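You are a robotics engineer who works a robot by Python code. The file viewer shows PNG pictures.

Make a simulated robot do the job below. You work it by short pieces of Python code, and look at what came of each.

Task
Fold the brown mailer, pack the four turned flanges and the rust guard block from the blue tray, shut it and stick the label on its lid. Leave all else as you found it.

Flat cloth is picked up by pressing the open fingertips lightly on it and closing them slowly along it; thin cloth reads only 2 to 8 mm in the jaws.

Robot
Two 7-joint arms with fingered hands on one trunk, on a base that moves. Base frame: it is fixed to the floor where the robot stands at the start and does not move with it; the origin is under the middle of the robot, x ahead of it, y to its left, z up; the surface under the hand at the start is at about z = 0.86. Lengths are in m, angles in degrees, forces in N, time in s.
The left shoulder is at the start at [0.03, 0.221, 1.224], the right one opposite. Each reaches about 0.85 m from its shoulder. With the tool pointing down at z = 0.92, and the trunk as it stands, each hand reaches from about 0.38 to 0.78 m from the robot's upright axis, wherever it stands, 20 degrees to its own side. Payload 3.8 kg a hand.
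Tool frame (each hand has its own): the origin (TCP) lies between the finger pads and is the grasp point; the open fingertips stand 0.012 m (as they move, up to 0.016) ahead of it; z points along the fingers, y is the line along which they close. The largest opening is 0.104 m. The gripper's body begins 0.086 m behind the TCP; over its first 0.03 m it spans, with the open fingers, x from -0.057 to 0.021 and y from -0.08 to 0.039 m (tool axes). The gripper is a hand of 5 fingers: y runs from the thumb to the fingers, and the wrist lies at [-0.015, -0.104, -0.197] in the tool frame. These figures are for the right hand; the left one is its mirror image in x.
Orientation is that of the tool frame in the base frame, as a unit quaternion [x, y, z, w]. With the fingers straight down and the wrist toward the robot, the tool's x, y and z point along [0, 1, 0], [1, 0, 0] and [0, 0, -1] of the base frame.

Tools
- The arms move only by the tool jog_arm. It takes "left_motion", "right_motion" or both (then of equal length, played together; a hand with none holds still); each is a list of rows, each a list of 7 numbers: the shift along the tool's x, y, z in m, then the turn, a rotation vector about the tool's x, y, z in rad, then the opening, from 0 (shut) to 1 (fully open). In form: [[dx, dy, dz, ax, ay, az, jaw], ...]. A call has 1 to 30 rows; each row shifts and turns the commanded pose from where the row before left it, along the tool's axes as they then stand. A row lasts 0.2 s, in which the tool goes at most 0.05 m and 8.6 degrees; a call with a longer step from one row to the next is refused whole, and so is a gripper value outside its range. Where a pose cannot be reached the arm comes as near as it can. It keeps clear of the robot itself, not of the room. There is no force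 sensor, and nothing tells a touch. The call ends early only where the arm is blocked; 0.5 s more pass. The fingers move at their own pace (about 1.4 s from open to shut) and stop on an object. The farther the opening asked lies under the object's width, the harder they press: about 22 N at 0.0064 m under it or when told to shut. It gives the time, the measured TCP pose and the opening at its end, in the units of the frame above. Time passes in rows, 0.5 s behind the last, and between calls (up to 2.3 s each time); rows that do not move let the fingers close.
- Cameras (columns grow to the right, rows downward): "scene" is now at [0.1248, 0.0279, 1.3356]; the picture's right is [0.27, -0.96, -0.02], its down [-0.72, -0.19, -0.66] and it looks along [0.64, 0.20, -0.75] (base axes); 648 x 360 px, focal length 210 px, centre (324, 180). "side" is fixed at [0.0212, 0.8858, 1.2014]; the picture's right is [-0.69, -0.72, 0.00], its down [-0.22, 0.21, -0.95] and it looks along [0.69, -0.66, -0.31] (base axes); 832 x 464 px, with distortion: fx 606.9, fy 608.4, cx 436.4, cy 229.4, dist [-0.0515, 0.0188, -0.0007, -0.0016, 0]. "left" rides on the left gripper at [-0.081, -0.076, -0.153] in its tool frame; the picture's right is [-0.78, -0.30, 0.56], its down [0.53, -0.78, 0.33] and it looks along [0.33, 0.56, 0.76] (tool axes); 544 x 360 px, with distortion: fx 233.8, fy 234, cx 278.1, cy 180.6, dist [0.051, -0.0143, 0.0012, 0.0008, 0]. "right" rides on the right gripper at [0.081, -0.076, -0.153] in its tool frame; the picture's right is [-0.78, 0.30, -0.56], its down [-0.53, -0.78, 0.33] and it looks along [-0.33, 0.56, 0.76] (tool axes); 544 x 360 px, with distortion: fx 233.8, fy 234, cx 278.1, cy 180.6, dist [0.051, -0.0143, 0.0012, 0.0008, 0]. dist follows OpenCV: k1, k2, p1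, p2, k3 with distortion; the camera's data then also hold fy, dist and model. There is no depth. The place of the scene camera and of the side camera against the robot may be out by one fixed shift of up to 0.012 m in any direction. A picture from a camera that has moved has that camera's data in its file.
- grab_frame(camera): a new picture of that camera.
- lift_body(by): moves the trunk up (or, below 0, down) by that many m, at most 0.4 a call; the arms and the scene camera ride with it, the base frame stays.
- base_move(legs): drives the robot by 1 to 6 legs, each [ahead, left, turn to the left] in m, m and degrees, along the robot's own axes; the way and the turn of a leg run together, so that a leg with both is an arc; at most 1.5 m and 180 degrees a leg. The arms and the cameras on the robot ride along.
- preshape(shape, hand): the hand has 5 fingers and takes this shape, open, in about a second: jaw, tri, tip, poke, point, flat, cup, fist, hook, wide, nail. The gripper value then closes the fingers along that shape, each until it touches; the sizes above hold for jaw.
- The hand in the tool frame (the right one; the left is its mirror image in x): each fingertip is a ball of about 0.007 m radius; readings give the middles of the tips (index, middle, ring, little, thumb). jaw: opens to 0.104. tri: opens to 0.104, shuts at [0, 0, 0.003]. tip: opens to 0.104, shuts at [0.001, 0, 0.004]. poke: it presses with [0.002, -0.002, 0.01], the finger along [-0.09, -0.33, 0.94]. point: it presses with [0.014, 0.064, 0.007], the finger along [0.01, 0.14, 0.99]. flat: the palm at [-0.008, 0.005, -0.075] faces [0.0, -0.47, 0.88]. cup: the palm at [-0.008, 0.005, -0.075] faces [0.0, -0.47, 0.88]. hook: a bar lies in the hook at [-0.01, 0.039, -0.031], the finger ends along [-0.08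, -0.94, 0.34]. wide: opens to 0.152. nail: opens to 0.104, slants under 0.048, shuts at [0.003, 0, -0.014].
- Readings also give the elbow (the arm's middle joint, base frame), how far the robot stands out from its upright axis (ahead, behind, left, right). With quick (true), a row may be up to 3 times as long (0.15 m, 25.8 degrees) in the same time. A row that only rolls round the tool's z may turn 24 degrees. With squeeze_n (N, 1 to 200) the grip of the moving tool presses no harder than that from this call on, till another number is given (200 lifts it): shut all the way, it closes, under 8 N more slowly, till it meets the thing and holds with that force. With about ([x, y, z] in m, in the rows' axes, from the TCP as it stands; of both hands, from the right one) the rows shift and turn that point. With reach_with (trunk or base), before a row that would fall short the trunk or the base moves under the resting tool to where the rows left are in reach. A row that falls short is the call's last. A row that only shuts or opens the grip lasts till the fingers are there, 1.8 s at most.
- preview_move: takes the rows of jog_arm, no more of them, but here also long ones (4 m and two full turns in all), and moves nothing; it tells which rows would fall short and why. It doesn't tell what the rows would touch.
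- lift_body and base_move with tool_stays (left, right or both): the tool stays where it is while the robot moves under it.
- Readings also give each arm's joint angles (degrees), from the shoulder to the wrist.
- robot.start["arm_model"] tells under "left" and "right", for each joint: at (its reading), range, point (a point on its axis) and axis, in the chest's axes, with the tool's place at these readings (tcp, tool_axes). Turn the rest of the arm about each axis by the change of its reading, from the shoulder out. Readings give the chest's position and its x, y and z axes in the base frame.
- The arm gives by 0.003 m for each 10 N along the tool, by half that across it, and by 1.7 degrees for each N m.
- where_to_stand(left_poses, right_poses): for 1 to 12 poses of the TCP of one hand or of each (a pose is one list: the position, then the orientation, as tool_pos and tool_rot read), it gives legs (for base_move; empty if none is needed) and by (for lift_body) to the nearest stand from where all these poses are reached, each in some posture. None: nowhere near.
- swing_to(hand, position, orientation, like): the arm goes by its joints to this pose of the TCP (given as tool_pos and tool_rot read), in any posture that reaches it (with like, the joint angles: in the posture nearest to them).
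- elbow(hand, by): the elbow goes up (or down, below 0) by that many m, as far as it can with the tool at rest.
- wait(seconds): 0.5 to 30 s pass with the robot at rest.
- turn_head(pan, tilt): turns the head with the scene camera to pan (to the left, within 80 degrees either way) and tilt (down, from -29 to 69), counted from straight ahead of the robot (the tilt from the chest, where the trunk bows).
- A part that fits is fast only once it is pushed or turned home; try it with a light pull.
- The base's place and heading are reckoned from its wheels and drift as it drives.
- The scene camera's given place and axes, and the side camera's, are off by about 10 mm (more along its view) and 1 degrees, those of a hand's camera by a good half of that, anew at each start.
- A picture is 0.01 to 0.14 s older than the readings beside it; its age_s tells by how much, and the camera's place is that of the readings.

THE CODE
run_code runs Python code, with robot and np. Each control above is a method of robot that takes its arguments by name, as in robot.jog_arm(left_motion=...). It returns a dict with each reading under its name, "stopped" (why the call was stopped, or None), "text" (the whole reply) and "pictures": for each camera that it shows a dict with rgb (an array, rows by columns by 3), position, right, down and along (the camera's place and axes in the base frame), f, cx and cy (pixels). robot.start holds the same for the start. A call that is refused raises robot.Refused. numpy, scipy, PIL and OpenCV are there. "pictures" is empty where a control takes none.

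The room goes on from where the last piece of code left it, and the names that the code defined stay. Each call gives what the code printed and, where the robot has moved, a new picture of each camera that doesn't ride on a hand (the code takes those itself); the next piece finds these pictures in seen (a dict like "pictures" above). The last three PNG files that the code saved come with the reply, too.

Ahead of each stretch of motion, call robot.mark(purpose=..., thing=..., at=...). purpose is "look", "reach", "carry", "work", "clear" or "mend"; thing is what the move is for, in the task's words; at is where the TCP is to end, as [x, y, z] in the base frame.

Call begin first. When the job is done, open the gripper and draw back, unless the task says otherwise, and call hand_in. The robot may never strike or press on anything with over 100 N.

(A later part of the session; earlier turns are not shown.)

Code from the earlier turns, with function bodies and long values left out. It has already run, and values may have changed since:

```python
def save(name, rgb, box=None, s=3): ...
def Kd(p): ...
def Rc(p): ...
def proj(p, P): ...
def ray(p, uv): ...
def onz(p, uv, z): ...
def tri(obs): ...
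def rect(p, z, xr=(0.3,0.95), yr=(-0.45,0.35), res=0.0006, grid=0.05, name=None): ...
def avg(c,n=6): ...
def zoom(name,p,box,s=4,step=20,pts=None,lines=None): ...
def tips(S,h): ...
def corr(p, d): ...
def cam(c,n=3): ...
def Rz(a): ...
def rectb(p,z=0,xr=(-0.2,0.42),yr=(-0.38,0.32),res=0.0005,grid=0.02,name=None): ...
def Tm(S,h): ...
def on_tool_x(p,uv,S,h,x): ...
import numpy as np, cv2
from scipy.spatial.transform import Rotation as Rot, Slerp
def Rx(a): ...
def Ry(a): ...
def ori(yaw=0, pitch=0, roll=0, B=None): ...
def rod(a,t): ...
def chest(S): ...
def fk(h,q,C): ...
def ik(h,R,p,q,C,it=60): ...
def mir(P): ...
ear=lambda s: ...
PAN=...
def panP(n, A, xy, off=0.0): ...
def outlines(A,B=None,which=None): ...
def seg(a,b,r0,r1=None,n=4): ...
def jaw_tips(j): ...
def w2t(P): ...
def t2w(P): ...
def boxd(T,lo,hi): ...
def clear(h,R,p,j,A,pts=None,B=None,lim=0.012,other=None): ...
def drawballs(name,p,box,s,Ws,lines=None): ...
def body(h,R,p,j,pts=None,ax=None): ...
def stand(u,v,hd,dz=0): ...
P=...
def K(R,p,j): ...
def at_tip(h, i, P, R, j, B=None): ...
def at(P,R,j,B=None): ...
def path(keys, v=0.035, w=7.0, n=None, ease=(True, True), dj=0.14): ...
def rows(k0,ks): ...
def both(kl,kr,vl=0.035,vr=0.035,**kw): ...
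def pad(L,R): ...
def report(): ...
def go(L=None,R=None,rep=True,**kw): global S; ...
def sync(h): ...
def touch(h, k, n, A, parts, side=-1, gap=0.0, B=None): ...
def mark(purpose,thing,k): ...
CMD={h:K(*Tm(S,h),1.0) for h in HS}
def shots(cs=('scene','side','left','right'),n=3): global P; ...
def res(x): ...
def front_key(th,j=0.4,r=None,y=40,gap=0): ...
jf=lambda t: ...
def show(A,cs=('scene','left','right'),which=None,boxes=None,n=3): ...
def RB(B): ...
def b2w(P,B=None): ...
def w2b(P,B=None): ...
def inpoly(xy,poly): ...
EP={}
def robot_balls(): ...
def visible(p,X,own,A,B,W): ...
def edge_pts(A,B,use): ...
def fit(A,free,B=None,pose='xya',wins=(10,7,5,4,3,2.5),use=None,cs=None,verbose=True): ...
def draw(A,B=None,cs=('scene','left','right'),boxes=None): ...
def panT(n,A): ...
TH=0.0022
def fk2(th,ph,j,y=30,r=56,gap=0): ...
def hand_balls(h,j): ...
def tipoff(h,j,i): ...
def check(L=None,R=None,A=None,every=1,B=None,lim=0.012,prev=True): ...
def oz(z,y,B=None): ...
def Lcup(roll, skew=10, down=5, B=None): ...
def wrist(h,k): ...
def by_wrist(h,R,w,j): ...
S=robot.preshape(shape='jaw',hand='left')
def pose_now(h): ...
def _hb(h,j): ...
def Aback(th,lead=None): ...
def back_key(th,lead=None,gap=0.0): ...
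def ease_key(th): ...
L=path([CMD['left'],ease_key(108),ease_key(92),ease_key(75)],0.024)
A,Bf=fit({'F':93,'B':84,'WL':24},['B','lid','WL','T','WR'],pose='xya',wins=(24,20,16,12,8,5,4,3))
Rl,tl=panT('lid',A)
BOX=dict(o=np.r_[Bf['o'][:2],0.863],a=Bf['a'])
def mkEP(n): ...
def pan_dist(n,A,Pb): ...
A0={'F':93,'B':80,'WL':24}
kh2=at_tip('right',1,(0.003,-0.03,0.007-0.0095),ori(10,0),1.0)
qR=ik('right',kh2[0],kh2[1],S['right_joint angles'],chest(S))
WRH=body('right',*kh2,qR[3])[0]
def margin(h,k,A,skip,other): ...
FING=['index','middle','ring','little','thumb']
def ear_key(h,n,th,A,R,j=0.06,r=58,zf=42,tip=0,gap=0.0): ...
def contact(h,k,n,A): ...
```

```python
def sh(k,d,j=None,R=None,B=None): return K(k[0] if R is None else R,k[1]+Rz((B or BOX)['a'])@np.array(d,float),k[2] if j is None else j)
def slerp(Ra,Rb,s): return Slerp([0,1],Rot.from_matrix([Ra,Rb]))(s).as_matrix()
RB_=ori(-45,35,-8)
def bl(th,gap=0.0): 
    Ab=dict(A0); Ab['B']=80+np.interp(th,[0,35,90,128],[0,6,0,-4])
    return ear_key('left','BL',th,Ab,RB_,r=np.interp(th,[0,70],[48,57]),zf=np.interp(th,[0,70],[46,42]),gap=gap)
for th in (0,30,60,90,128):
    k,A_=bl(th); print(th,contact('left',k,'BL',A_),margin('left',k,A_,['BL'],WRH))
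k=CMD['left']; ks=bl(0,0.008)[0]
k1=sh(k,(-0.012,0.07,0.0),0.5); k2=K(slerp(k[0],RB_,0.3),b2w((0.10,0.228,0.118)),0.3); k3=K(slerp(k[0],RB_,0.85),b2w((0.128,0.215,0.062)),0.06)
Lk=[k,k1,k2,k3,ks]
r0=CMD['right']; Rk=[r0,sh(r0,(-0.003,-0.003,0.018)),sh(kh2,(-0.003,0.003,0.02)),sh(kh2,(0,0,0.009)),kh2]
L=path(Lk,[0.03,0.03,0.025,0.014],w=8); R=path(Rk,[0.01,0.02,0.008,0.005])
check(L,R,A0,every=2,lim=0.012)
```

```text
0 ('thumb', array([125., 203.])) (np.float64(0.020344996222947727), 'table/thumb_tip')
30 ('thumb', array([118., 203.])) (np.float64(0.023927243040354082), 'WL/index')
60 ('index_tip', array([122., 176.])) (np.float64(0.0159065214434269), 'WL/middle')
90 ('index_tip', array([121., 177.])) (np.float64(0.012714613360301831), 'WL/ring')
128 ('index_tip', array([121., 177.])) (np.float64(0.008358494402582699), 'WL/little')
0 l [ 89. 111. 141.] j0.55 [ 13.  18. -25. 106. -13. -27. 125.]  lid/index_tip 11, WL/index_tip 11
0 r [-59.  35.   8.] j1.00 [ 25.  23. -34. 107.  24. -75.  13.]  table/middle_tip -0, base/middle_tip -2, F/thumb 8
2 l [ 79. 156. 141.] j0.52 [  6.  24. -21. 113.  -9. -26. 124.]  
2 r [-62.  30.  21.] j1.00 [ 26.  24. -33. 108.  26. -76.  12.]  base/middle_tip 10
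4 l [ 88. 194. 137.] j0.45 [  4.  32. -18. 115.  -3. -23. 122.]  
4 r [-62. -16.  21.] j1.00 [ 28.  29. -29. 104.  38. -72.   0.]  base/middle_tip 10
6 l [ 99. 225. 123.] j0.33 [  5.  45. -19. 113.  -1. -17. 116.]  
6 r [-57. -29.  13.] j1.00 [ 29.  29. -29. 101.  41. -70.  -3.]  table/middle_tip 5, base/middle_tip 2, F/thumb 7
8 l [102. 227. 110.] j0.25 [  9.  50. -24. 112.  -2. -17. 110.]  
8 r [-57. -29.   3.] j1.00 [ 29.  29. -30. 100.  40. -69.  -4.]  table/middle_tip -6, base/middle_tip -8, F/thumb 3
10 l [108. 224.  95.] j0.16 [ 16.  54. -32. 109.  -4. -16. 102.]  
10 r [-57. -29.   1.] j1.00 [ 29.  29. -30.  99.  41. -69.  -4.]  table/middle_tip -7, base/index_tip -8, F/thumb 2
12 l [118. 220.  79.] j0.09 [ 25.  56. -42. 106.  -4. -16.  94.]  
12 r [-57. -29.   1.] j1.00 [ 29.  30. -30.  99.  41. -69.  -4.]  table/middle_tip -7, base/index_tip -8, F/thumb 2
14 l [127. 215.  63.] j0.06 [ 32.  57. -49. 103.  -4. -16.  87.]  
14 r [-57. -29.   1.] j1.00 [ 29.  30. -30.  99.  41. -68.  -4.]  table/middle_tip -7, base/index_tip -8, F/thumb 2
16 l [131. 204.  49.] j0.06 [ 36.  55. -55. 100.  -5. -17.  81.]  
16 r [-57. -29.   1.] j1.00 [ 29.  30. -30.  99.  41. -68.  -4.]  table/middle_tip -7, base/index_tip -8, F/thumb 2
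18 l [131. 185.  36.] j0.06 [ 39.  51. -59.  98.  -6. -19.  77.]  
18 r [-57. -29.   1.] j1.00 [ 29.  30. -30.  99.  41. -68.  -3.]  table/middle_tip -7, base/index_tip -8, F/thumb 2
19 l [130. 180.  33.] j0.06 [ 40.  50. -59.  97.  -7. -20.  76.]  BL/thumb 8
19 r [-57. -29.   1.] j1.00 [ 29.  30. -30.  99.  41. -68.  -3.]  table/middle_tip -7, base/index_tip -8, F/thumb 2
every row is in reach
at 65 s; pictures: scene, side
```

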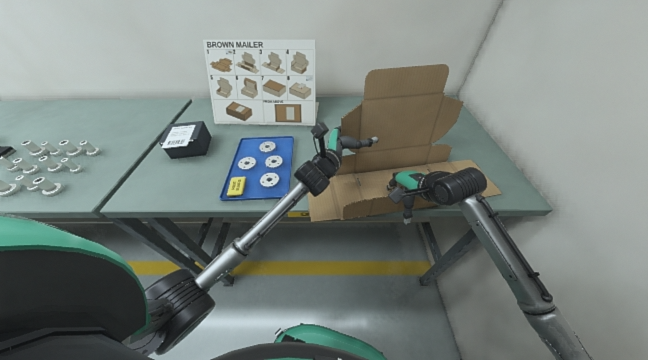

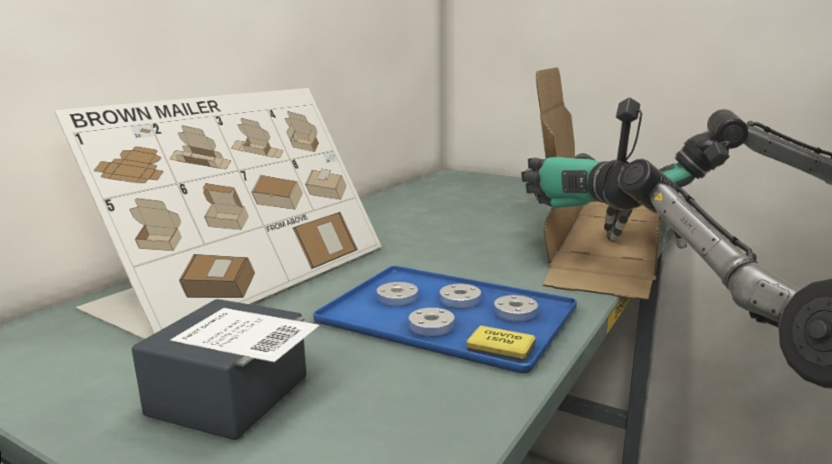

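```python
def bl(th,gap=0.0): 
    Ab=dict(A0); Ab['B']=80+np.interp(th,[0,35,90,128],[0,6,0,-4])
    R=ori(np.interp(th,[0,60,128],[-85,-55,-40]),np.interp(th,[0,60],[36,36]),np.interp(th,[0,60,128],[0,-4,-12]))
    return ear_key('left','BL',th,Ab,R,r=np.interp(th,[0,70],[52,58]),zf=np.interp(th,[0,70],[40,40]),gap=gap)
for th in (0,15,30,45,60,90,110,128):
    k,A_=bl(th); print(th,contact('left',k,'BL',A_),margin('left',k,A_,['BL'],WRH))
k=CMD['left']; ks=bl(0,0.008)[0]
k1=sh(k,(-0.012,0.07,0.0),0.5); k2=K(slerp(k[0],ks[0],0.25),b2w((0.095,0.222,0.12)),0.3); k3=K(slerp(k[0],ks[0],0.85),b2w((0.114,0.205,0.06)),0.06)
L=path([k,k1,k2,k3,ks],[0.03,0.03,0.025,0.014],w=8)
check(L,None,A0,every=2,lim=0.012)
ths=[0,20,45,70,95,115,128]
LB=path([ks]+[bl(t)[0] for t in ths],0.014); print(len(LB))
```

```text
0 ('index', array([146., 178.])) (np.float64(0.01822933435413488), 'table/thumb_tip')
15 ('index', array([146., 180.])) (np.float64(0.019374467855612768), 'OL/thumb_tip')
30 ('index', array([147., 181.])) (np.float64(0.02051977492116542), 'OL/thumb_tip')
45 ('index', array([133., 179.])) (np.float64(0.0158471744477827), 'WL/middle')
60 ('index_tip', array([119., 178.])) (np.float64(0.01534762152260198), 'WL/middle')
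90 ('index_tip', array([119., 178.])) (np.float64(0.013458379087210271), 'WL/ring')
110 ('index_tip', array([119., 179.])) (np.float64(0.015189096871812793), 'WL/ring')
128 ('index_tip', array([119., 178.])) (np.float64(0.013703164118039022), 'WL/little')
0 l [ 89. 112. 141.] j0.55 [ 13.  18. -25. 106. -13. -27. 125.]  lid/index_tip 12, WL/index_tip 12
2 l [ 80. 157. 141.] j0.52 [  6.  24. -20. 113.  -8. -26. 124.]  
4 l [ 86. 192. 137.] j0.45 [  4.  32. -18. 114.  -3. -20. 122.]  
6 l [ 94. 218. 125.] j0.34 [  5.  44. -20. 109.  -1.  -6. 117.]  
8 l [ 95. 222. 114.] j0.26 [ 10.  49. -25. 104.  -3.   4. 113.]  
10 l [ 98. 220. 104.] j0.20 [ 17.  53. -32.  98.  -7.  11. 109.]  
12 l [102. 217.  93.] j0.14 [ 25.  54. -39.  93. -13.  19. 106.]  
14 l [107. 213.  81.] j0.09 [ 33.  54. -46.  87. -20.  25. 104.]  
16 l [112. 208.  68.] j0.06 [ 39.  53. -51.  83. -27.  30. 101.]  
18 l [115. 201.  53.] j0.06 [ 43.  51. -54.  79. -33.  34.  97.]  
20 l [115. 187.  36.] j0.06 [ 47.  47. -58.  75. -38.  36.  93.]  BL/index 10
21 l [115. 183.  31.] j0.06 [ 48.  47. -58.  74. -40.  37.  92.]  BL/index 8
every row is in reach
13
at 65 s; pictures: scene, side
```

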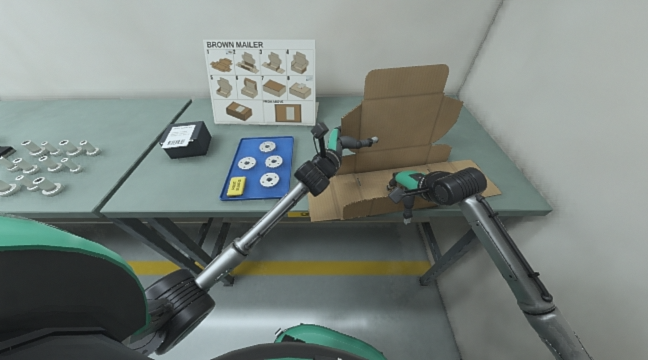

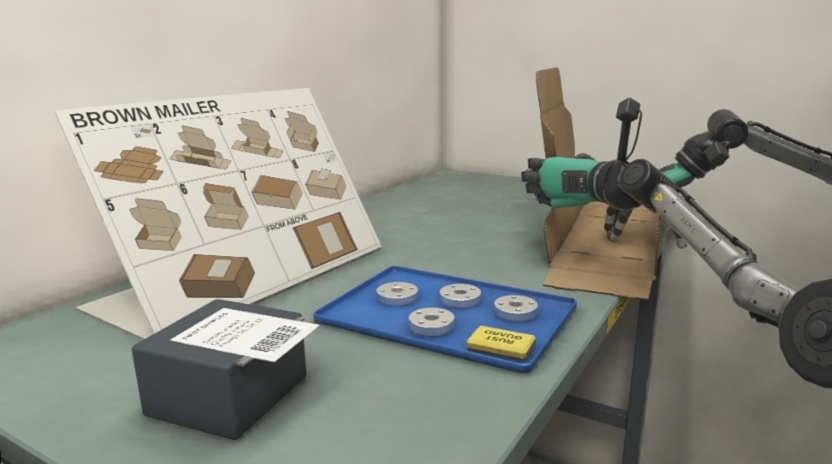

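```python
mark('reach','brown mailer: back left ear',ks); go(L,R)
print(w2b(tips(S,'right'))*1000, S['left_fingertips'])
shots(); A,Bf=fit(A0,['B','F','lid','WL'],pose='xya',wins=(8,5,4,3))
draw(A,Bf,cs=('scene','left','right'))
```

```text
left box [114.  181.2  33.3] off cmd (box axes, mm) [-0.6 -2.2  1.8] 0.3 deg w 0.0072 [44.2, 44.5, -51.8, 74.4, -47.2, 38.5, 96.4] elbow [-0.14  0.56  0.2 ]
right box [-57.3 -29.8   9.4] off cmd (box axes, mm) [-0.3 -0.4  8.2] 1.7 deg w 0.1013 [27.3, 29.0, -27.8, 100.8, 40.2, -68.4, -5.0] elbow [-0.38 -0.16  0.13]
t 70.6 stopped None chest [-0.0129, 0.0008, 1.2268] [0.0024, -0.0018, -0.0]
[[  -1.0595  -13.3951    8.1238]
 [   3.5294  -30.362     7.0028]
 [   5.8855  -45.9578   11.3144]
 [   5.8174  -61.8657   30.9619]
 [-115.5333  -40.0408    5.5994]] [[-0.0058, 0.0101, 0.004], [0.0109, 0.0099, 0.0043], [0.0273, 0.0113, -0.0001], [0.0422, 0.0128, -0.0126], [-0.0003, -0.0109, 0.0033]]
fit table [84.6 -4.2  2.2] a 25.3 p 0.0 r 0.0 B=78.8(0.2) F=93.5(0.3) lid=0.4(0.3) WL=26.4(0.3) n [658, 256, 548, 214] med 0.59
at 71 s; pictures: scene, side, a.png, b.png, c.png
```

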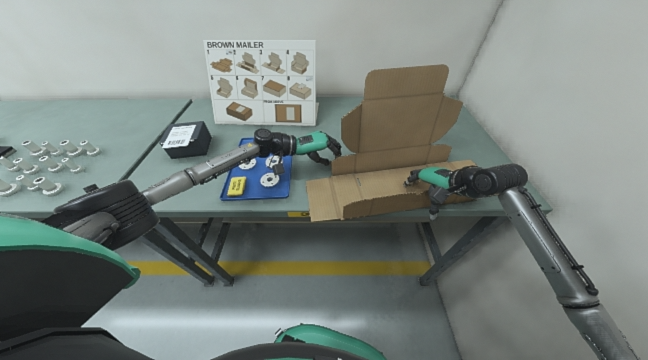

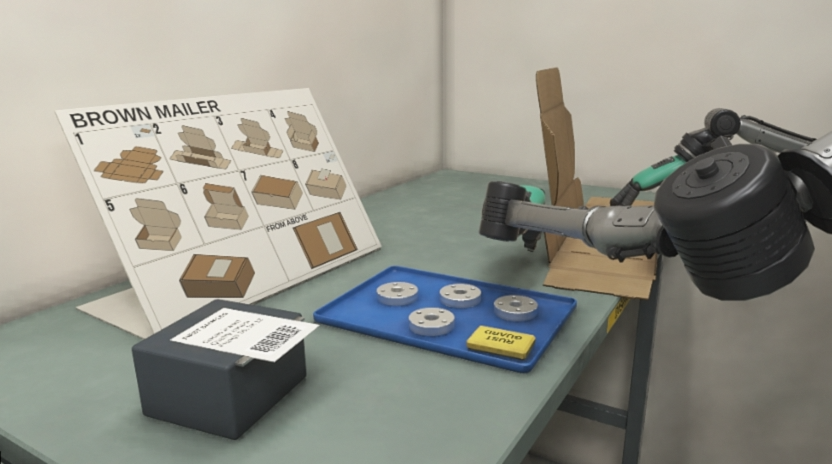

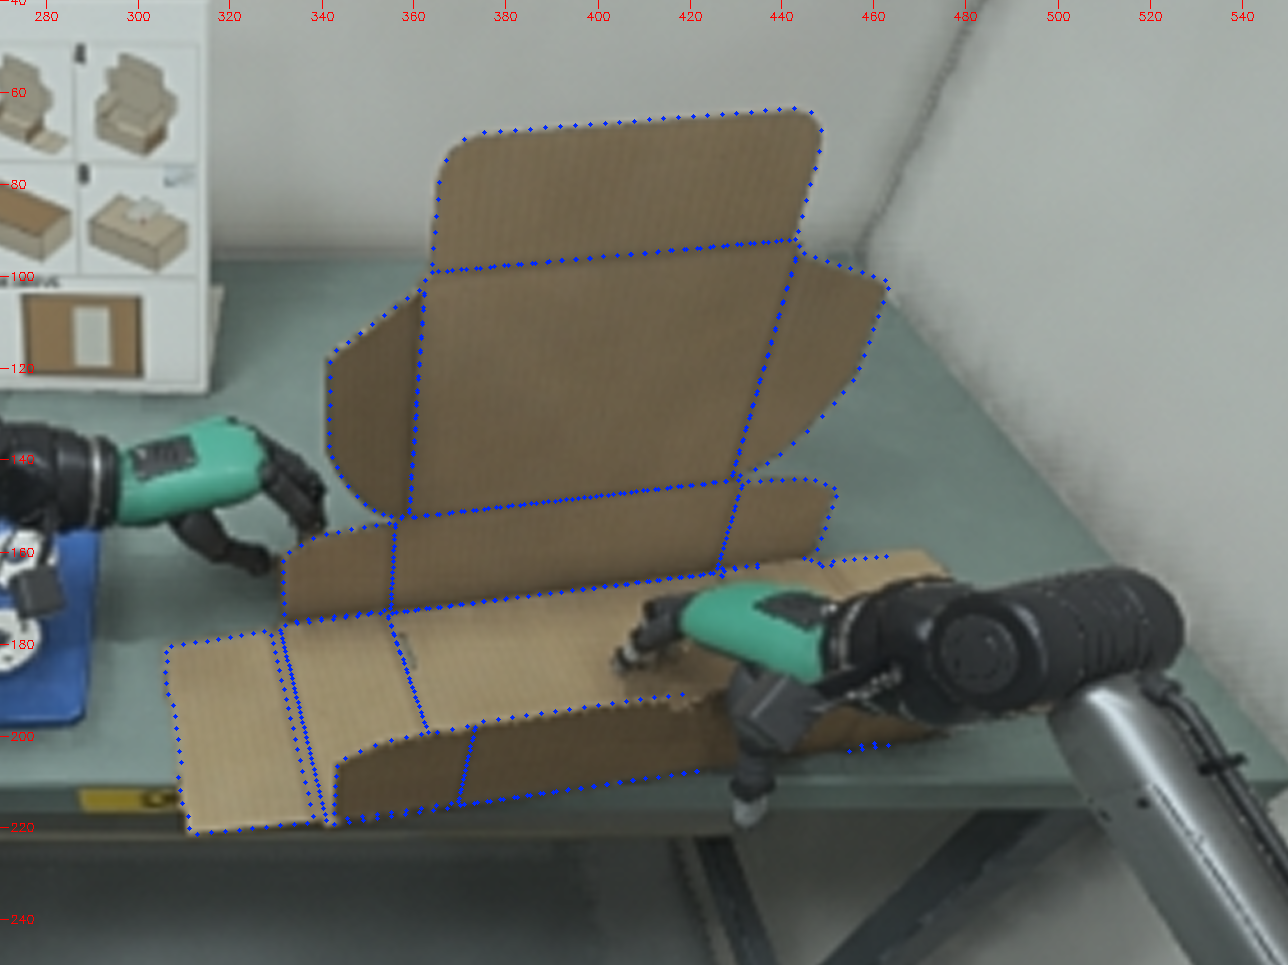

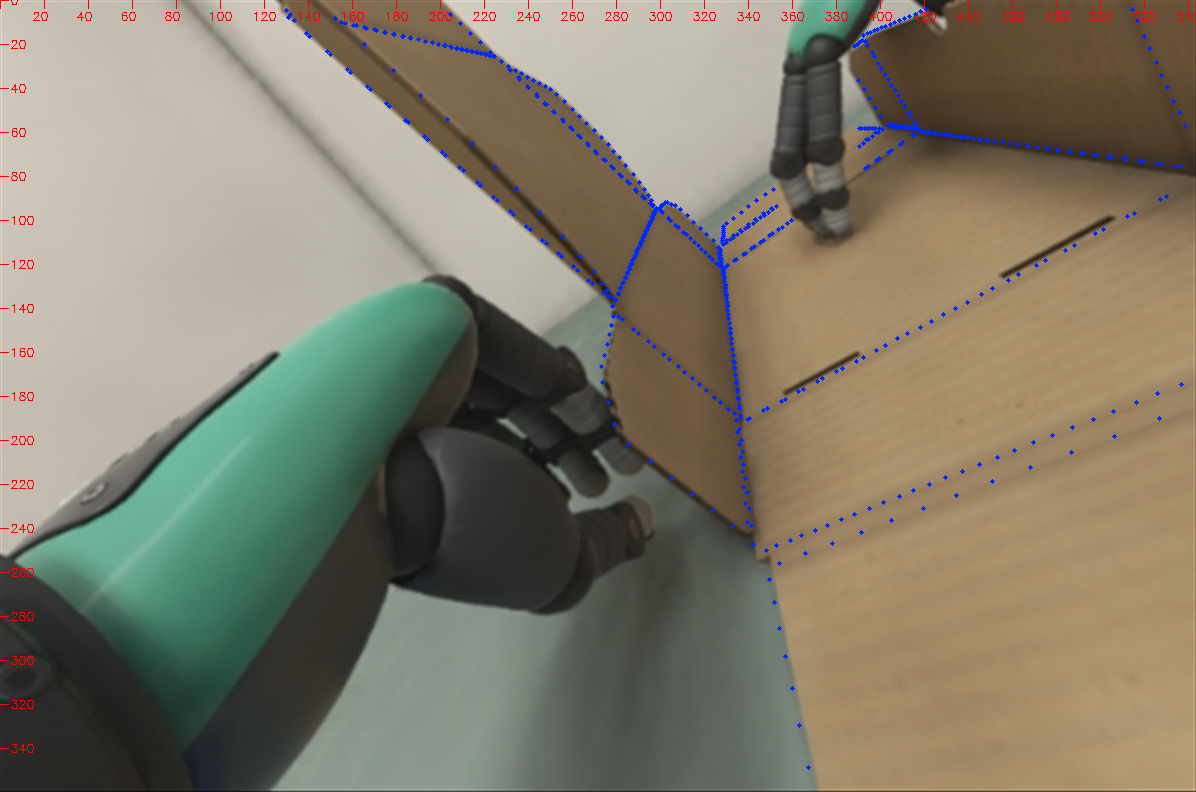

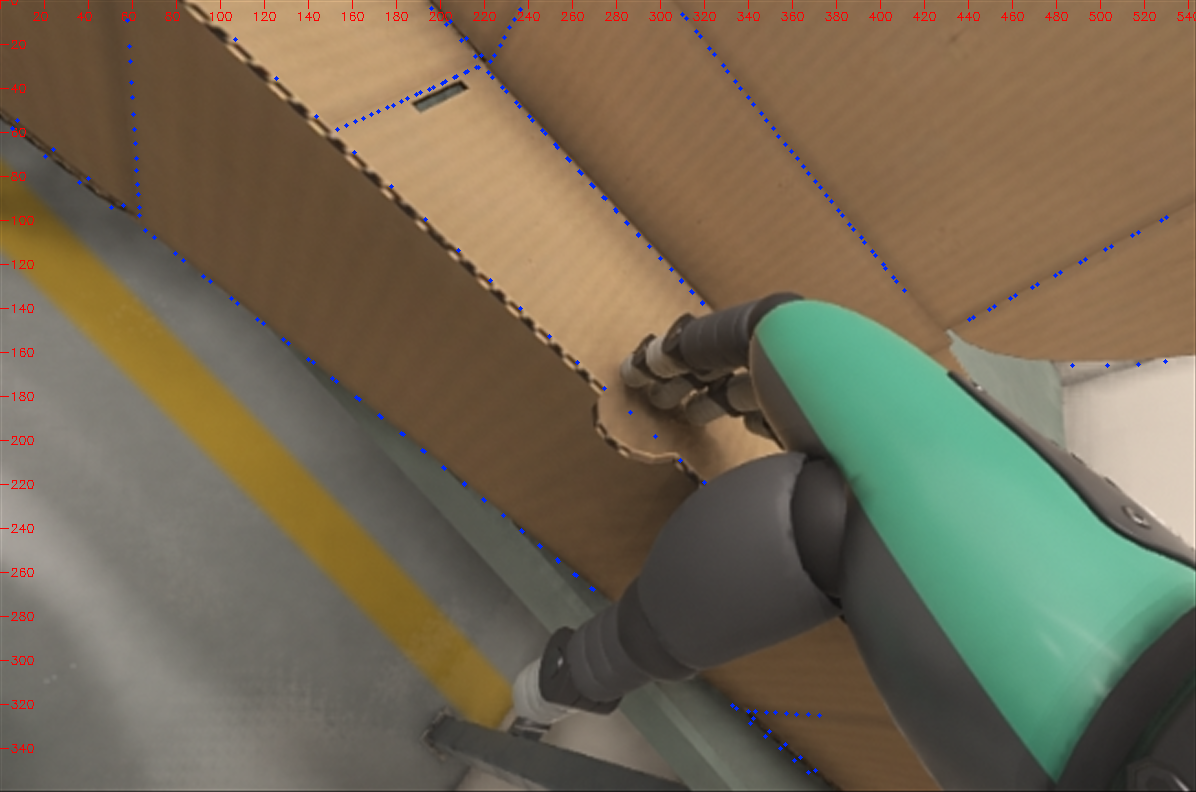

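```python
BOX=dict(o=np.r_[Bf['o'][:2],0.863],a=Bf['a'])
shots()
from PIL import Image
def save(name,p,s=2):
    im=Image.fromarray(np.clip(p['rgb'],0,255).astype(np.uint8)); im.resize((im.width*s,im.height*s),Image.LANCZOS).save(name)
save('a.png',P['scene']); save('b.png',P['side']); save('c.png',P['left'])
print(PAN)
```

```text
{'base': (None, None, None, [(-79.5, -123), (-79.5, 123), (79.5, 123), (79.5, -123)]), 'F': ('base', (-79.5, 0), (0, 1), [(-79.5, -120.5), (-155, -120.5), (-155, 120.5), (-79.5, 120.5)]), 'B': ('base', (79.5, 0), (0, -1), [(79.5, -120.5), (154.5, -120.5), (154.5, 120.5), (79.5, 120.5)]), 'FL': ('F', (0, 120.5), (1, 0), [(-82.5, 120.5), (-82.5, 192), (-85.5, 195.5), (-137, 195.5), (-149, 171), (-152.5, 120.5)]), 'FR': ('F', (0, -120.5), (-1, 0), [(-82.5, -120.5), (-82.5, -192), (-85.5, -195.5), (-137, -195.5), (-149, -171), (-152.5, -120.5)]), 'BL': ('B', (0, 120.5), (1, 0), [(82.5, 120.5), (82.5, 192), (85.5, 195.5), (137, 195.5), (149, 171), (152.5, 120.5)]), 'BR': ('B', (0, -120.5), (-1, 0), [(82.5, -120.5), (82.5, -192), (85.5, -195.5), (137, -195.5), (149, -171), (152.5, -120.5)]), 'lid': ('B', (154.5, 0), (0, -1), [(154.5, -111.5), (310, -111.5), (310, 111.5), (154.5, 111.5)]), 'T': ('lid', (310, 0), (0, -1), [(310, -108), (360, -107), (373, -102), (378, -89), (378, 89), (373, 102), (360, 107), (310, 108)]), 'WL': ('lid', (0, 111.5), (1, 0), [(156.5, 111.5), (159, 123), (167, 138), (181, 153), (200, 167), (222, 178.5), (280, 178.5), (303, 111.5)]), 'WR': ('lid', (0, -111.5), (-1, 0), [(156.5, -111.5), (159, -123), (167, -138), (181, -153), (200, -167), (222, -178.5), (280, -178.5), (303, -111.5)]), 'OL': ('base', (0, 123), (1, 0), [(-80.5, 123), (-80.5, 199), (80.5, 199), (80.5, 123)]), 'SL': ('OL', (0, 199), (1, 0), [(-77, 199), (-77, 206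), (77, 206), (77, 199)]), 'IL': ('SL', (0, 206), (1, 0), [(-77, 206), (-73.5, 278.5), (-57, 278.5), (-56, 281), (-28, 281), (-27, 278.5), (27, 278.5), (28, 281), (56, 281), (57, 278.5), (73.5, 278.5), (77, 206)]), 'OR': ('base', (0, -123), (-1, 0), [(-80.5, -123), (-80.5, -199), (80.5, -199), (80.5, -123)]), 'SR': ('OR', (0, -199), (-1, 0), [(-77, -199), (-77, -206), (77, -206), (77, -199)]), 'IR': ('SR', (0, -206), (-1, 0), [(-77, -206), (-73.5, -278.5), (-57, -278.5), (-56, -281), (-28, -281), (-27, -278.5), (27, -278.5), (28, -281), (56, -281), (57, -278.5), (73.5, -278.5), (77, -206)])}
at 71 s; pictures: a.png, b.png, c.png
```

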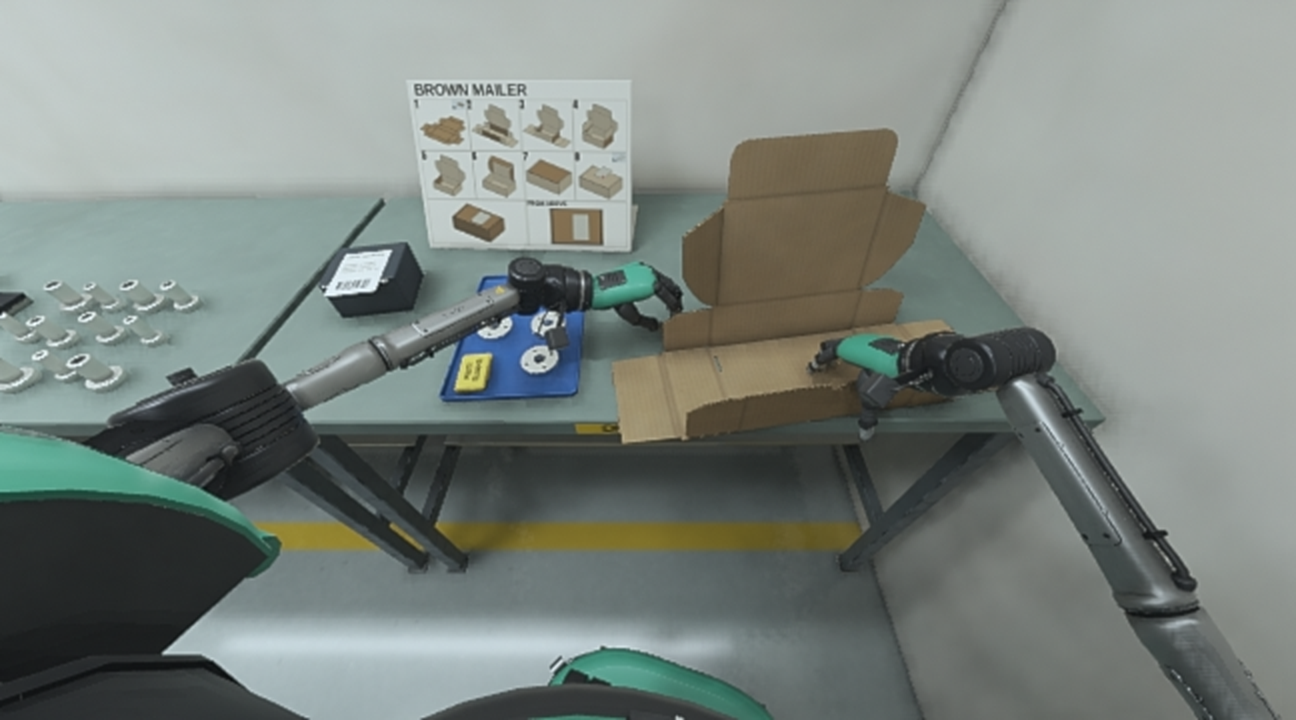

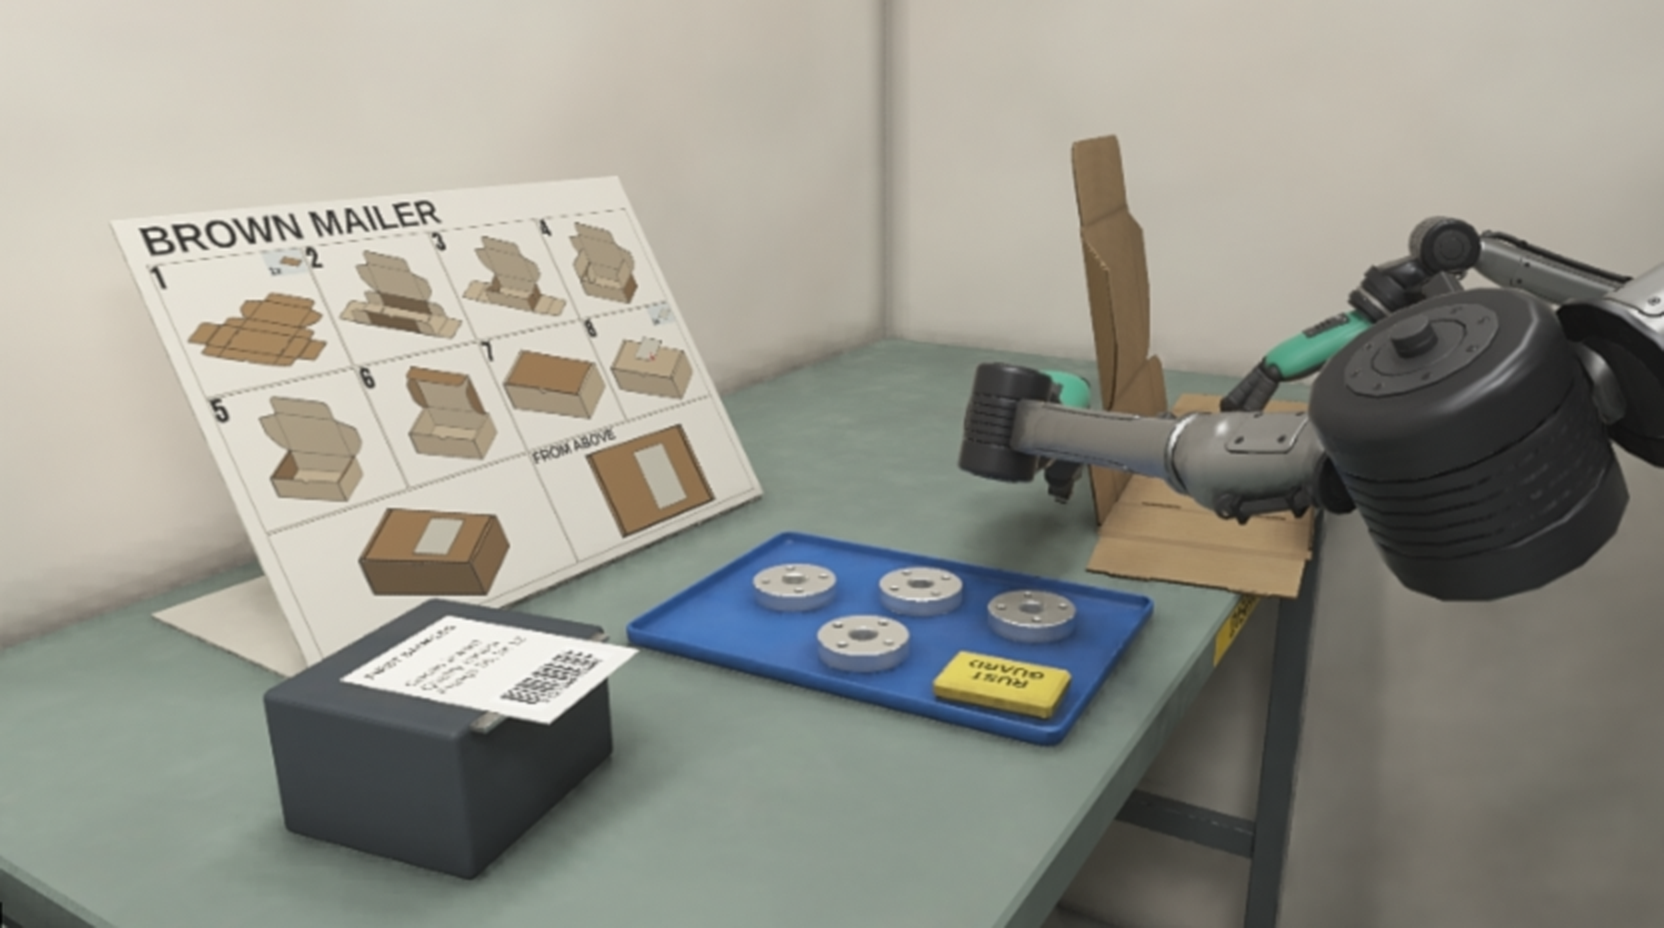

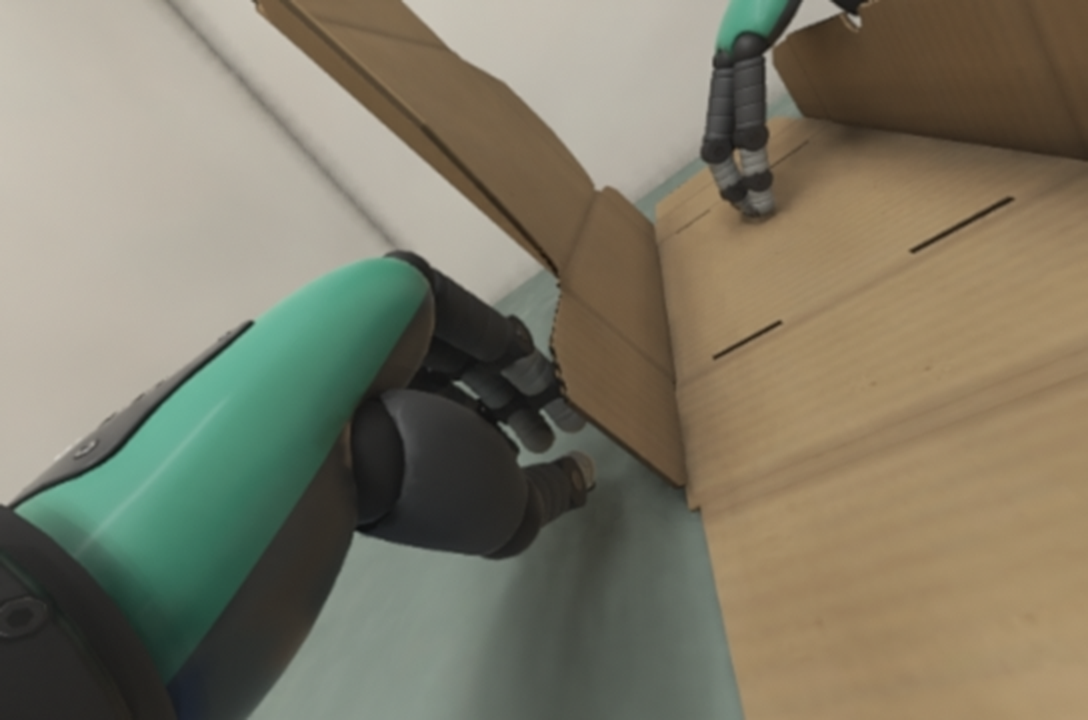

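```python
ks=CMD['left']
keys=[ks]+[bl(t)[0] for t in [0,20,45,70,95,115,128]]
for t in [0,20,45,70,95,115,128]:
    k,A=bl(t); print(t,(w2b(k[1])*1000).round(0),contact('left',k,'BL',A),margin('left',k,A,['BL'],WRH))
LB=path(keys,0.014)
print(len(LB))
check(LB,None,A0,every=3,lim=-0.05)
```

```text
0 [106. 183.  33.] ('index', array([146., 178.])) (np.float64(0.01822933435413488), 'table/thumb_tip')
20 [ 80. 187.  37.] ('index', array([146., 180.])) (np.float64(0.01973937578346841), 'OL/thumb_tip')
45 [ 50. 178.  39.] ('index', array([133., 179.])) (np.float64(0.01584717444778267), 'WL/middle')
70 [ 32. 160.  42.] ('index_tip', array([119., 179.])) (np.float64(0.015707138771987643), 'WL/ring')
95 [ 26. 135.  45.] ('index_tip', array([119., 178.])) (np.float64(0.013844095953109), 'WL/ring')
115 [ 30. 114.  46.] ('index_tip', array([120., 178.])) (np.float64(0.015480969559006472), 'WL/ring')
128 [ 35. 102.  46.] ('index_tip', array([119., 178.])) (np.float64(0.013703164118038949), 'WL/little')
13
0 l [108. 184.  33.] j0.06 [ 44.  45. -52.  75. -47.  38.  96.]  
3 l [ 71. 186.  37.] j0.06 [ 41.  56. -60.  96. -53.  11. 112.]  
6 l [ 37. 167.  41.] j0.06 [ 67.  58. -99. 111. -34. -26. 113.]  
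9 l [ 26. 131.  46.] j0.06 [ 66.  50. -97. 112. -24. -42. 109.]  
12 l [ 35. 102.  46.] j0.06 [ 64.  43. -94. 107. -21. -49. 109.]  
every row is in reach
at 71 s; pictures: scene, side
```

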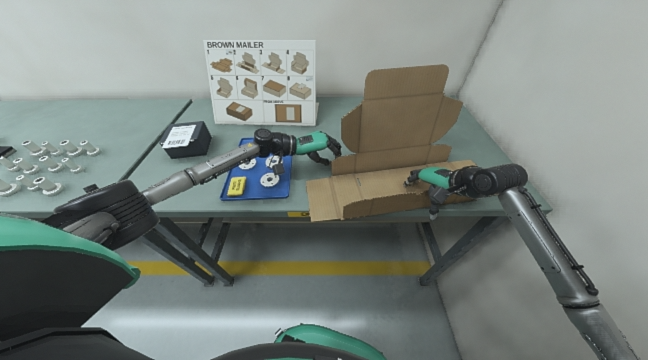

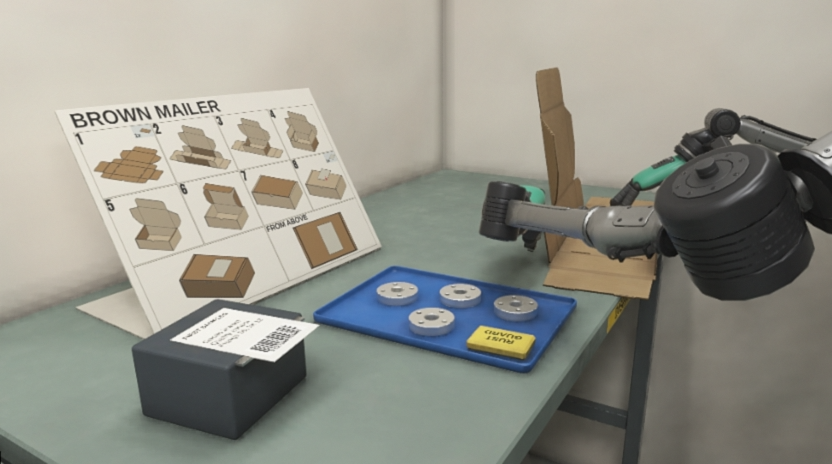

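```python
mark('work','back-left ear of the brown mailer',LB[-1])
go(LB)
shots()
A=dict(A0); A['BL']=125; A['B']=78
Af,Bn=fit(A,['B','BL','F'],B=BOX)
print(Af,Bn)
draw(Af,Bn)
```

```text
left box [ 35.7 101.2  47.7] off cmd (box axes, mm) [ 0.3 -0.8  1.7] 0.4 deg w 0.0065 [65.5, 43.1, -95.6, 107.6, -20.6, -49.1, 110.5] elbow [-0.1   0.54  0.25]
right box [-57.1 -29.3   9.3] off cmd (box axes, mm) [-0.3 -0.1  8.1] 1.6 deg w 0.1013 [27.3, 29.0, -27.8, 100.7, 40.2, -68.4, -5.0] elbow [-0.38 -0.16  0.13]
t 73.7 stopped None chest [-0.013, 0.001, 1.2268] [0.0024, -0.0018, -0.0]
fit table [85.2 -3.2  2.2] a 25.2 p 0.0 r 0.0 B=75.3(0.1) BL=128.6(0.4) F=92.2(0.2) n [444, 438, 287, 201] med 0.51
{'F': np.float64(92.19759418510911), 'B': np.float64(75.2787683813526), 'WL': 24, 'BL': np.float64(128.55174787453993)} {'o': array([ 0.5605, -0.0739,  0.863 ]), 'a': np.float64(25.164719930005766)}
at 74 s; pictures: scene, side, a.png, b.png, c.png
```

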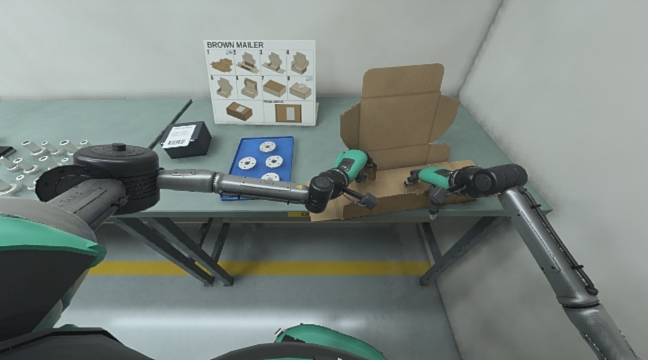

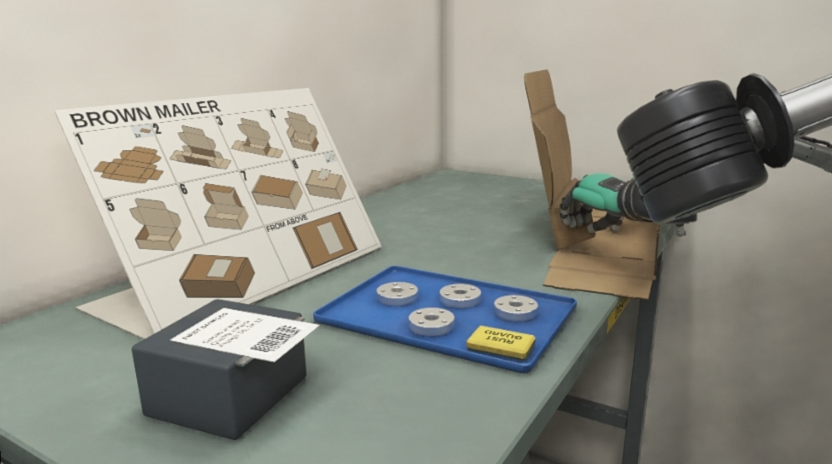

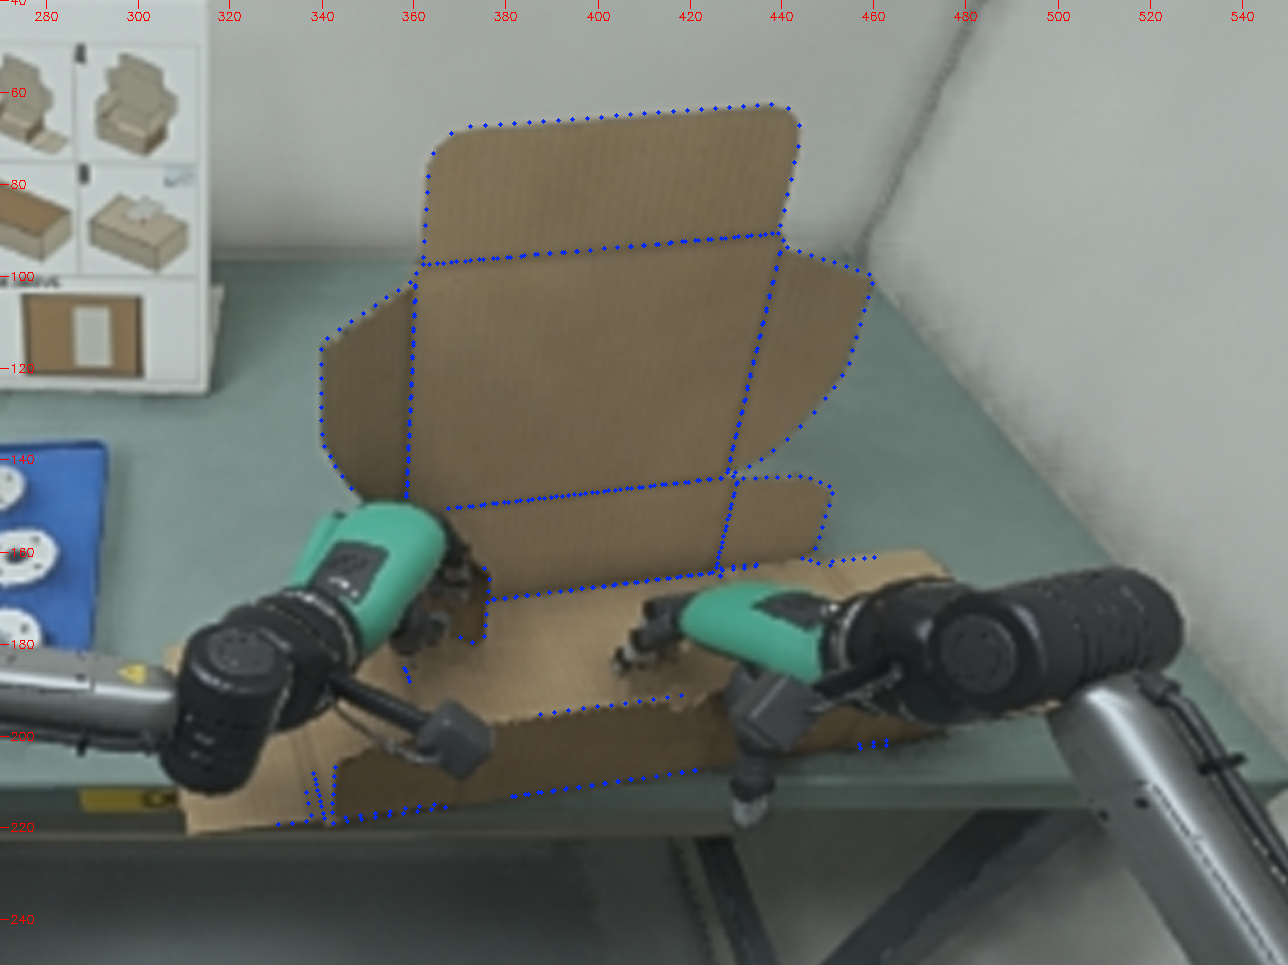

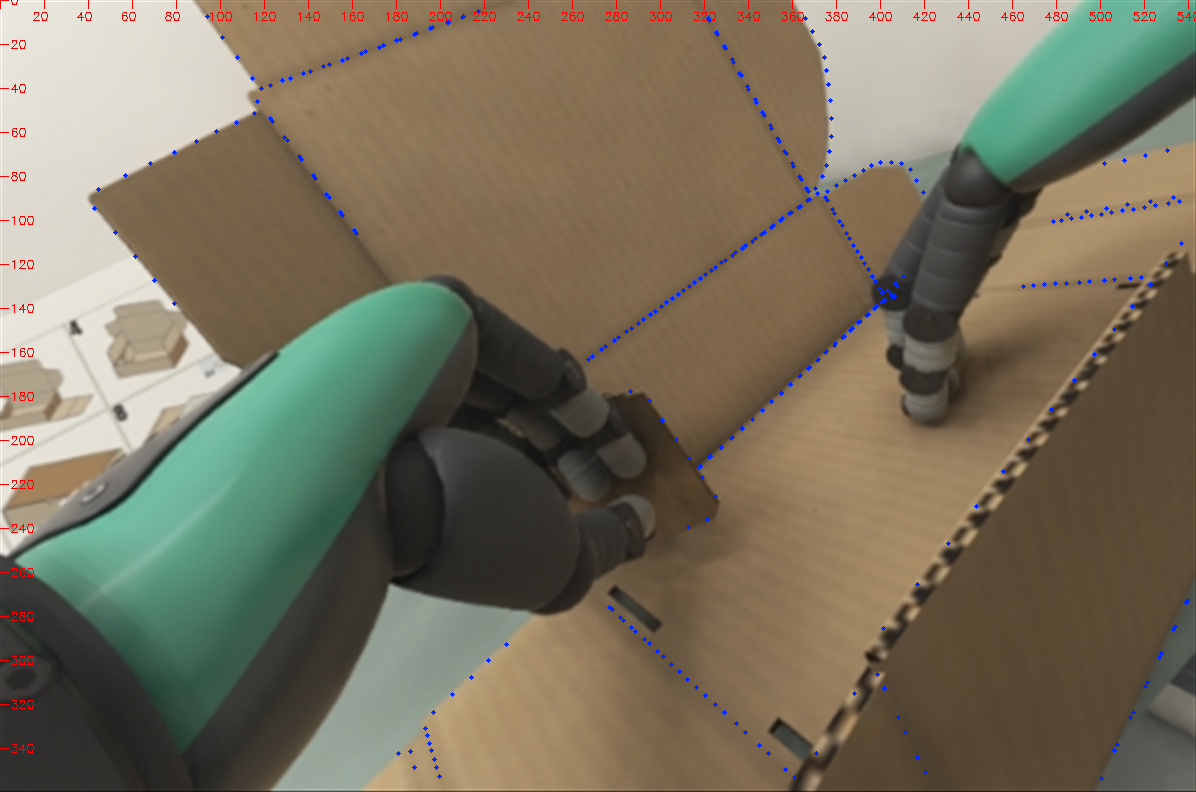

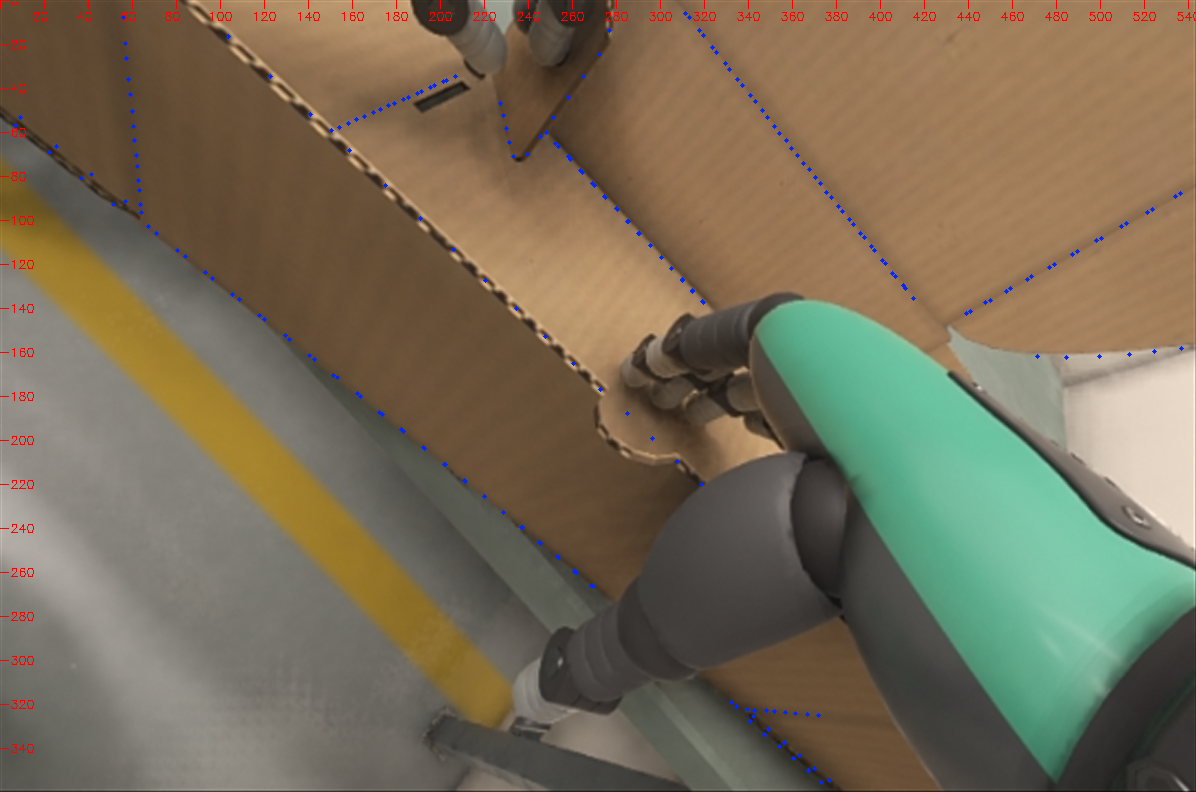

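```python
BOX=dict(o=np.array([0.5604,-0.0744,0.863]),a=25.2)
A1={'F':92.5,'B':79,'WL':24,'BL':88}
def fl(th,gap=0.0):
    Ab=dict(A1); Ab['F']=92.5+np.interp(th,[0,35,90,128],[0,5,0,-4])
    R=ori(np.interp(th,[0,60,128],[-25,-35,-45]),np.interp(th,[0,60,128],[38,38,34]),np.interp(th,[0,60,128],[-12,-15,-20]))
    return ear_key('left','FL',th,Ab,R,r=np.interp(th,[0,70],[50,58]),zf=np.interp(th,[0,70,128],[42,46,50]),gap=gap)
for t in [0,20,45,70,95,115,128]:
    k,A=fl(t); print(t,(w2b(k[1])*1000).round(0),contact('left',k,'FL',A),margin('left',k,A,['FL'],WRH),clear('left',*k,A,None,None,0.015,None))
```

```text
0 [-103.  180.   37.] ('ring_tip', array([-119.,  201.])) (np.float64(0.031608994045198194), 'OL/ring_tip') FL/ring_tip 0
20 [-75. 183.  37.] ('middle', array([-135.,  192.])) (np.float64(0.019921158213912864), 'OL/thumb_tip') FL/middle 0
45 [-47. 175.  35.] ('index_tip', array([-124.,  176.])) (np.float64(0.018015882969041226), 'OL/thumb_tip') FL/index_tip -0
70 [-30. 158.  36.] ('index_tip', array([-126.,  178.])) (np.float64(0.019634539411600878), 'OL/thumb_tip') FL/index_tip 0
95 [-24. 134.  40.] ('index_tip', array([-127.,  178.])) (np.float64(0.015242897174381854), 'BL/middle_tip') FL/index_tip 0
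115 [-28. 114.  44.] ('index_tip', array([-129.,  178.])) (np.float64(0.00565984736089682), 'BL/ring') FL/index_tip -0, BL/ring 6
128 [-34. 102.  46.] ('index_tip', array([-129.,  178.])) (np.float64(0.006490228008748748), 'BL/little_tip') F/thumb 13, FL/index_tip -0, BL/little_tip 6
at 74 s; pictures: none, as the robot has not moved
```

```python
import itertools
res=[]
for y,p,r,zf in itertools.product([-20,-30,-40,-50],[25,34,42],[-30,-20,-10,0],[42,50]):
    m=1
    for th in [100,115,127]:
        Ab=dict(A1); Ab['F']=92.5+np.interp(th,[0,35,90,128],[0,5,0,-4])
        k,A=ear_key('left','FL',th,Ab,ori(y,p,r),r=58,zf=zf)
        mm=margin('left',k,A,['FL'],WRH)
        if mm[0]<m: m,w=mm
    res.append((round(m*1000,1),w,y,p,r,zf,contact('left',k,'FL',A)))
for x in sorted(res,key=lambda x:-x[0])[:14]: print(x)
```

```text
(np.float64(8.1), 'BL/ring_tip', -40, 42, -30, 50, ('thumb_tip', array([-115.,  162.])))
(np.float64(7.4), 'BL/ring', -40, 34, -20, 50, ('index_tip', array([-130.,  178.])))
(np.float64(6.8), 'F/thumb', -40, 34, -10, 42, ('index_tip', array([-121.,  178.])))
(np.float64(6.8), 'F/thumb', -40, 34, -10, 50, ('index_tip', array([-130.,  178.])))
(np.float64(6.6), 'BL/ring_tip', -40, 42, -30, 42, ('thumb_tip', array([-107.,  162.])))
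(np.float64(6.1), 'F/thumb', -40, 42, -20, 42, ('index_tip', array([-121.,  178.])))
(np.float64(6.1), 'F/thumb', -40, 42, -20, 50, ('index_tip', array([-130.,  178.])))
(np.float64(6.0), 'BL/ring', -30, 25, -30, 50, ('thumb_tip', array([-120.,  159.])))
(np.float64(6.0), 'F/thumb', -40, 25, 0, 50, ('index', array([-143.,  179.])))
(np.float64(5.8), 'BL/ring', -40, 34, -20, 42, ('index_tip', array([-121.,  178.])))
(np.float64(5.4), 'F/thumb', -40, 34, 0, 42, ('index', array([-149.,  175.])))
(np.float64(5.2), 'F/thumb', -40, 25, 0, 42, ('index', array([-135.,  179.])))
(np.float64(5.2), 'F/thumb', -40, 42, -10, 42, ('index_tip', array([-121.,  178.])))
(np.float64(5.2), 'F/thumb', -40, 42, -10, 50, ('index_tip', array([-130.,  178.])))
at 74 s; pictures: none, as the robot has not moved
```

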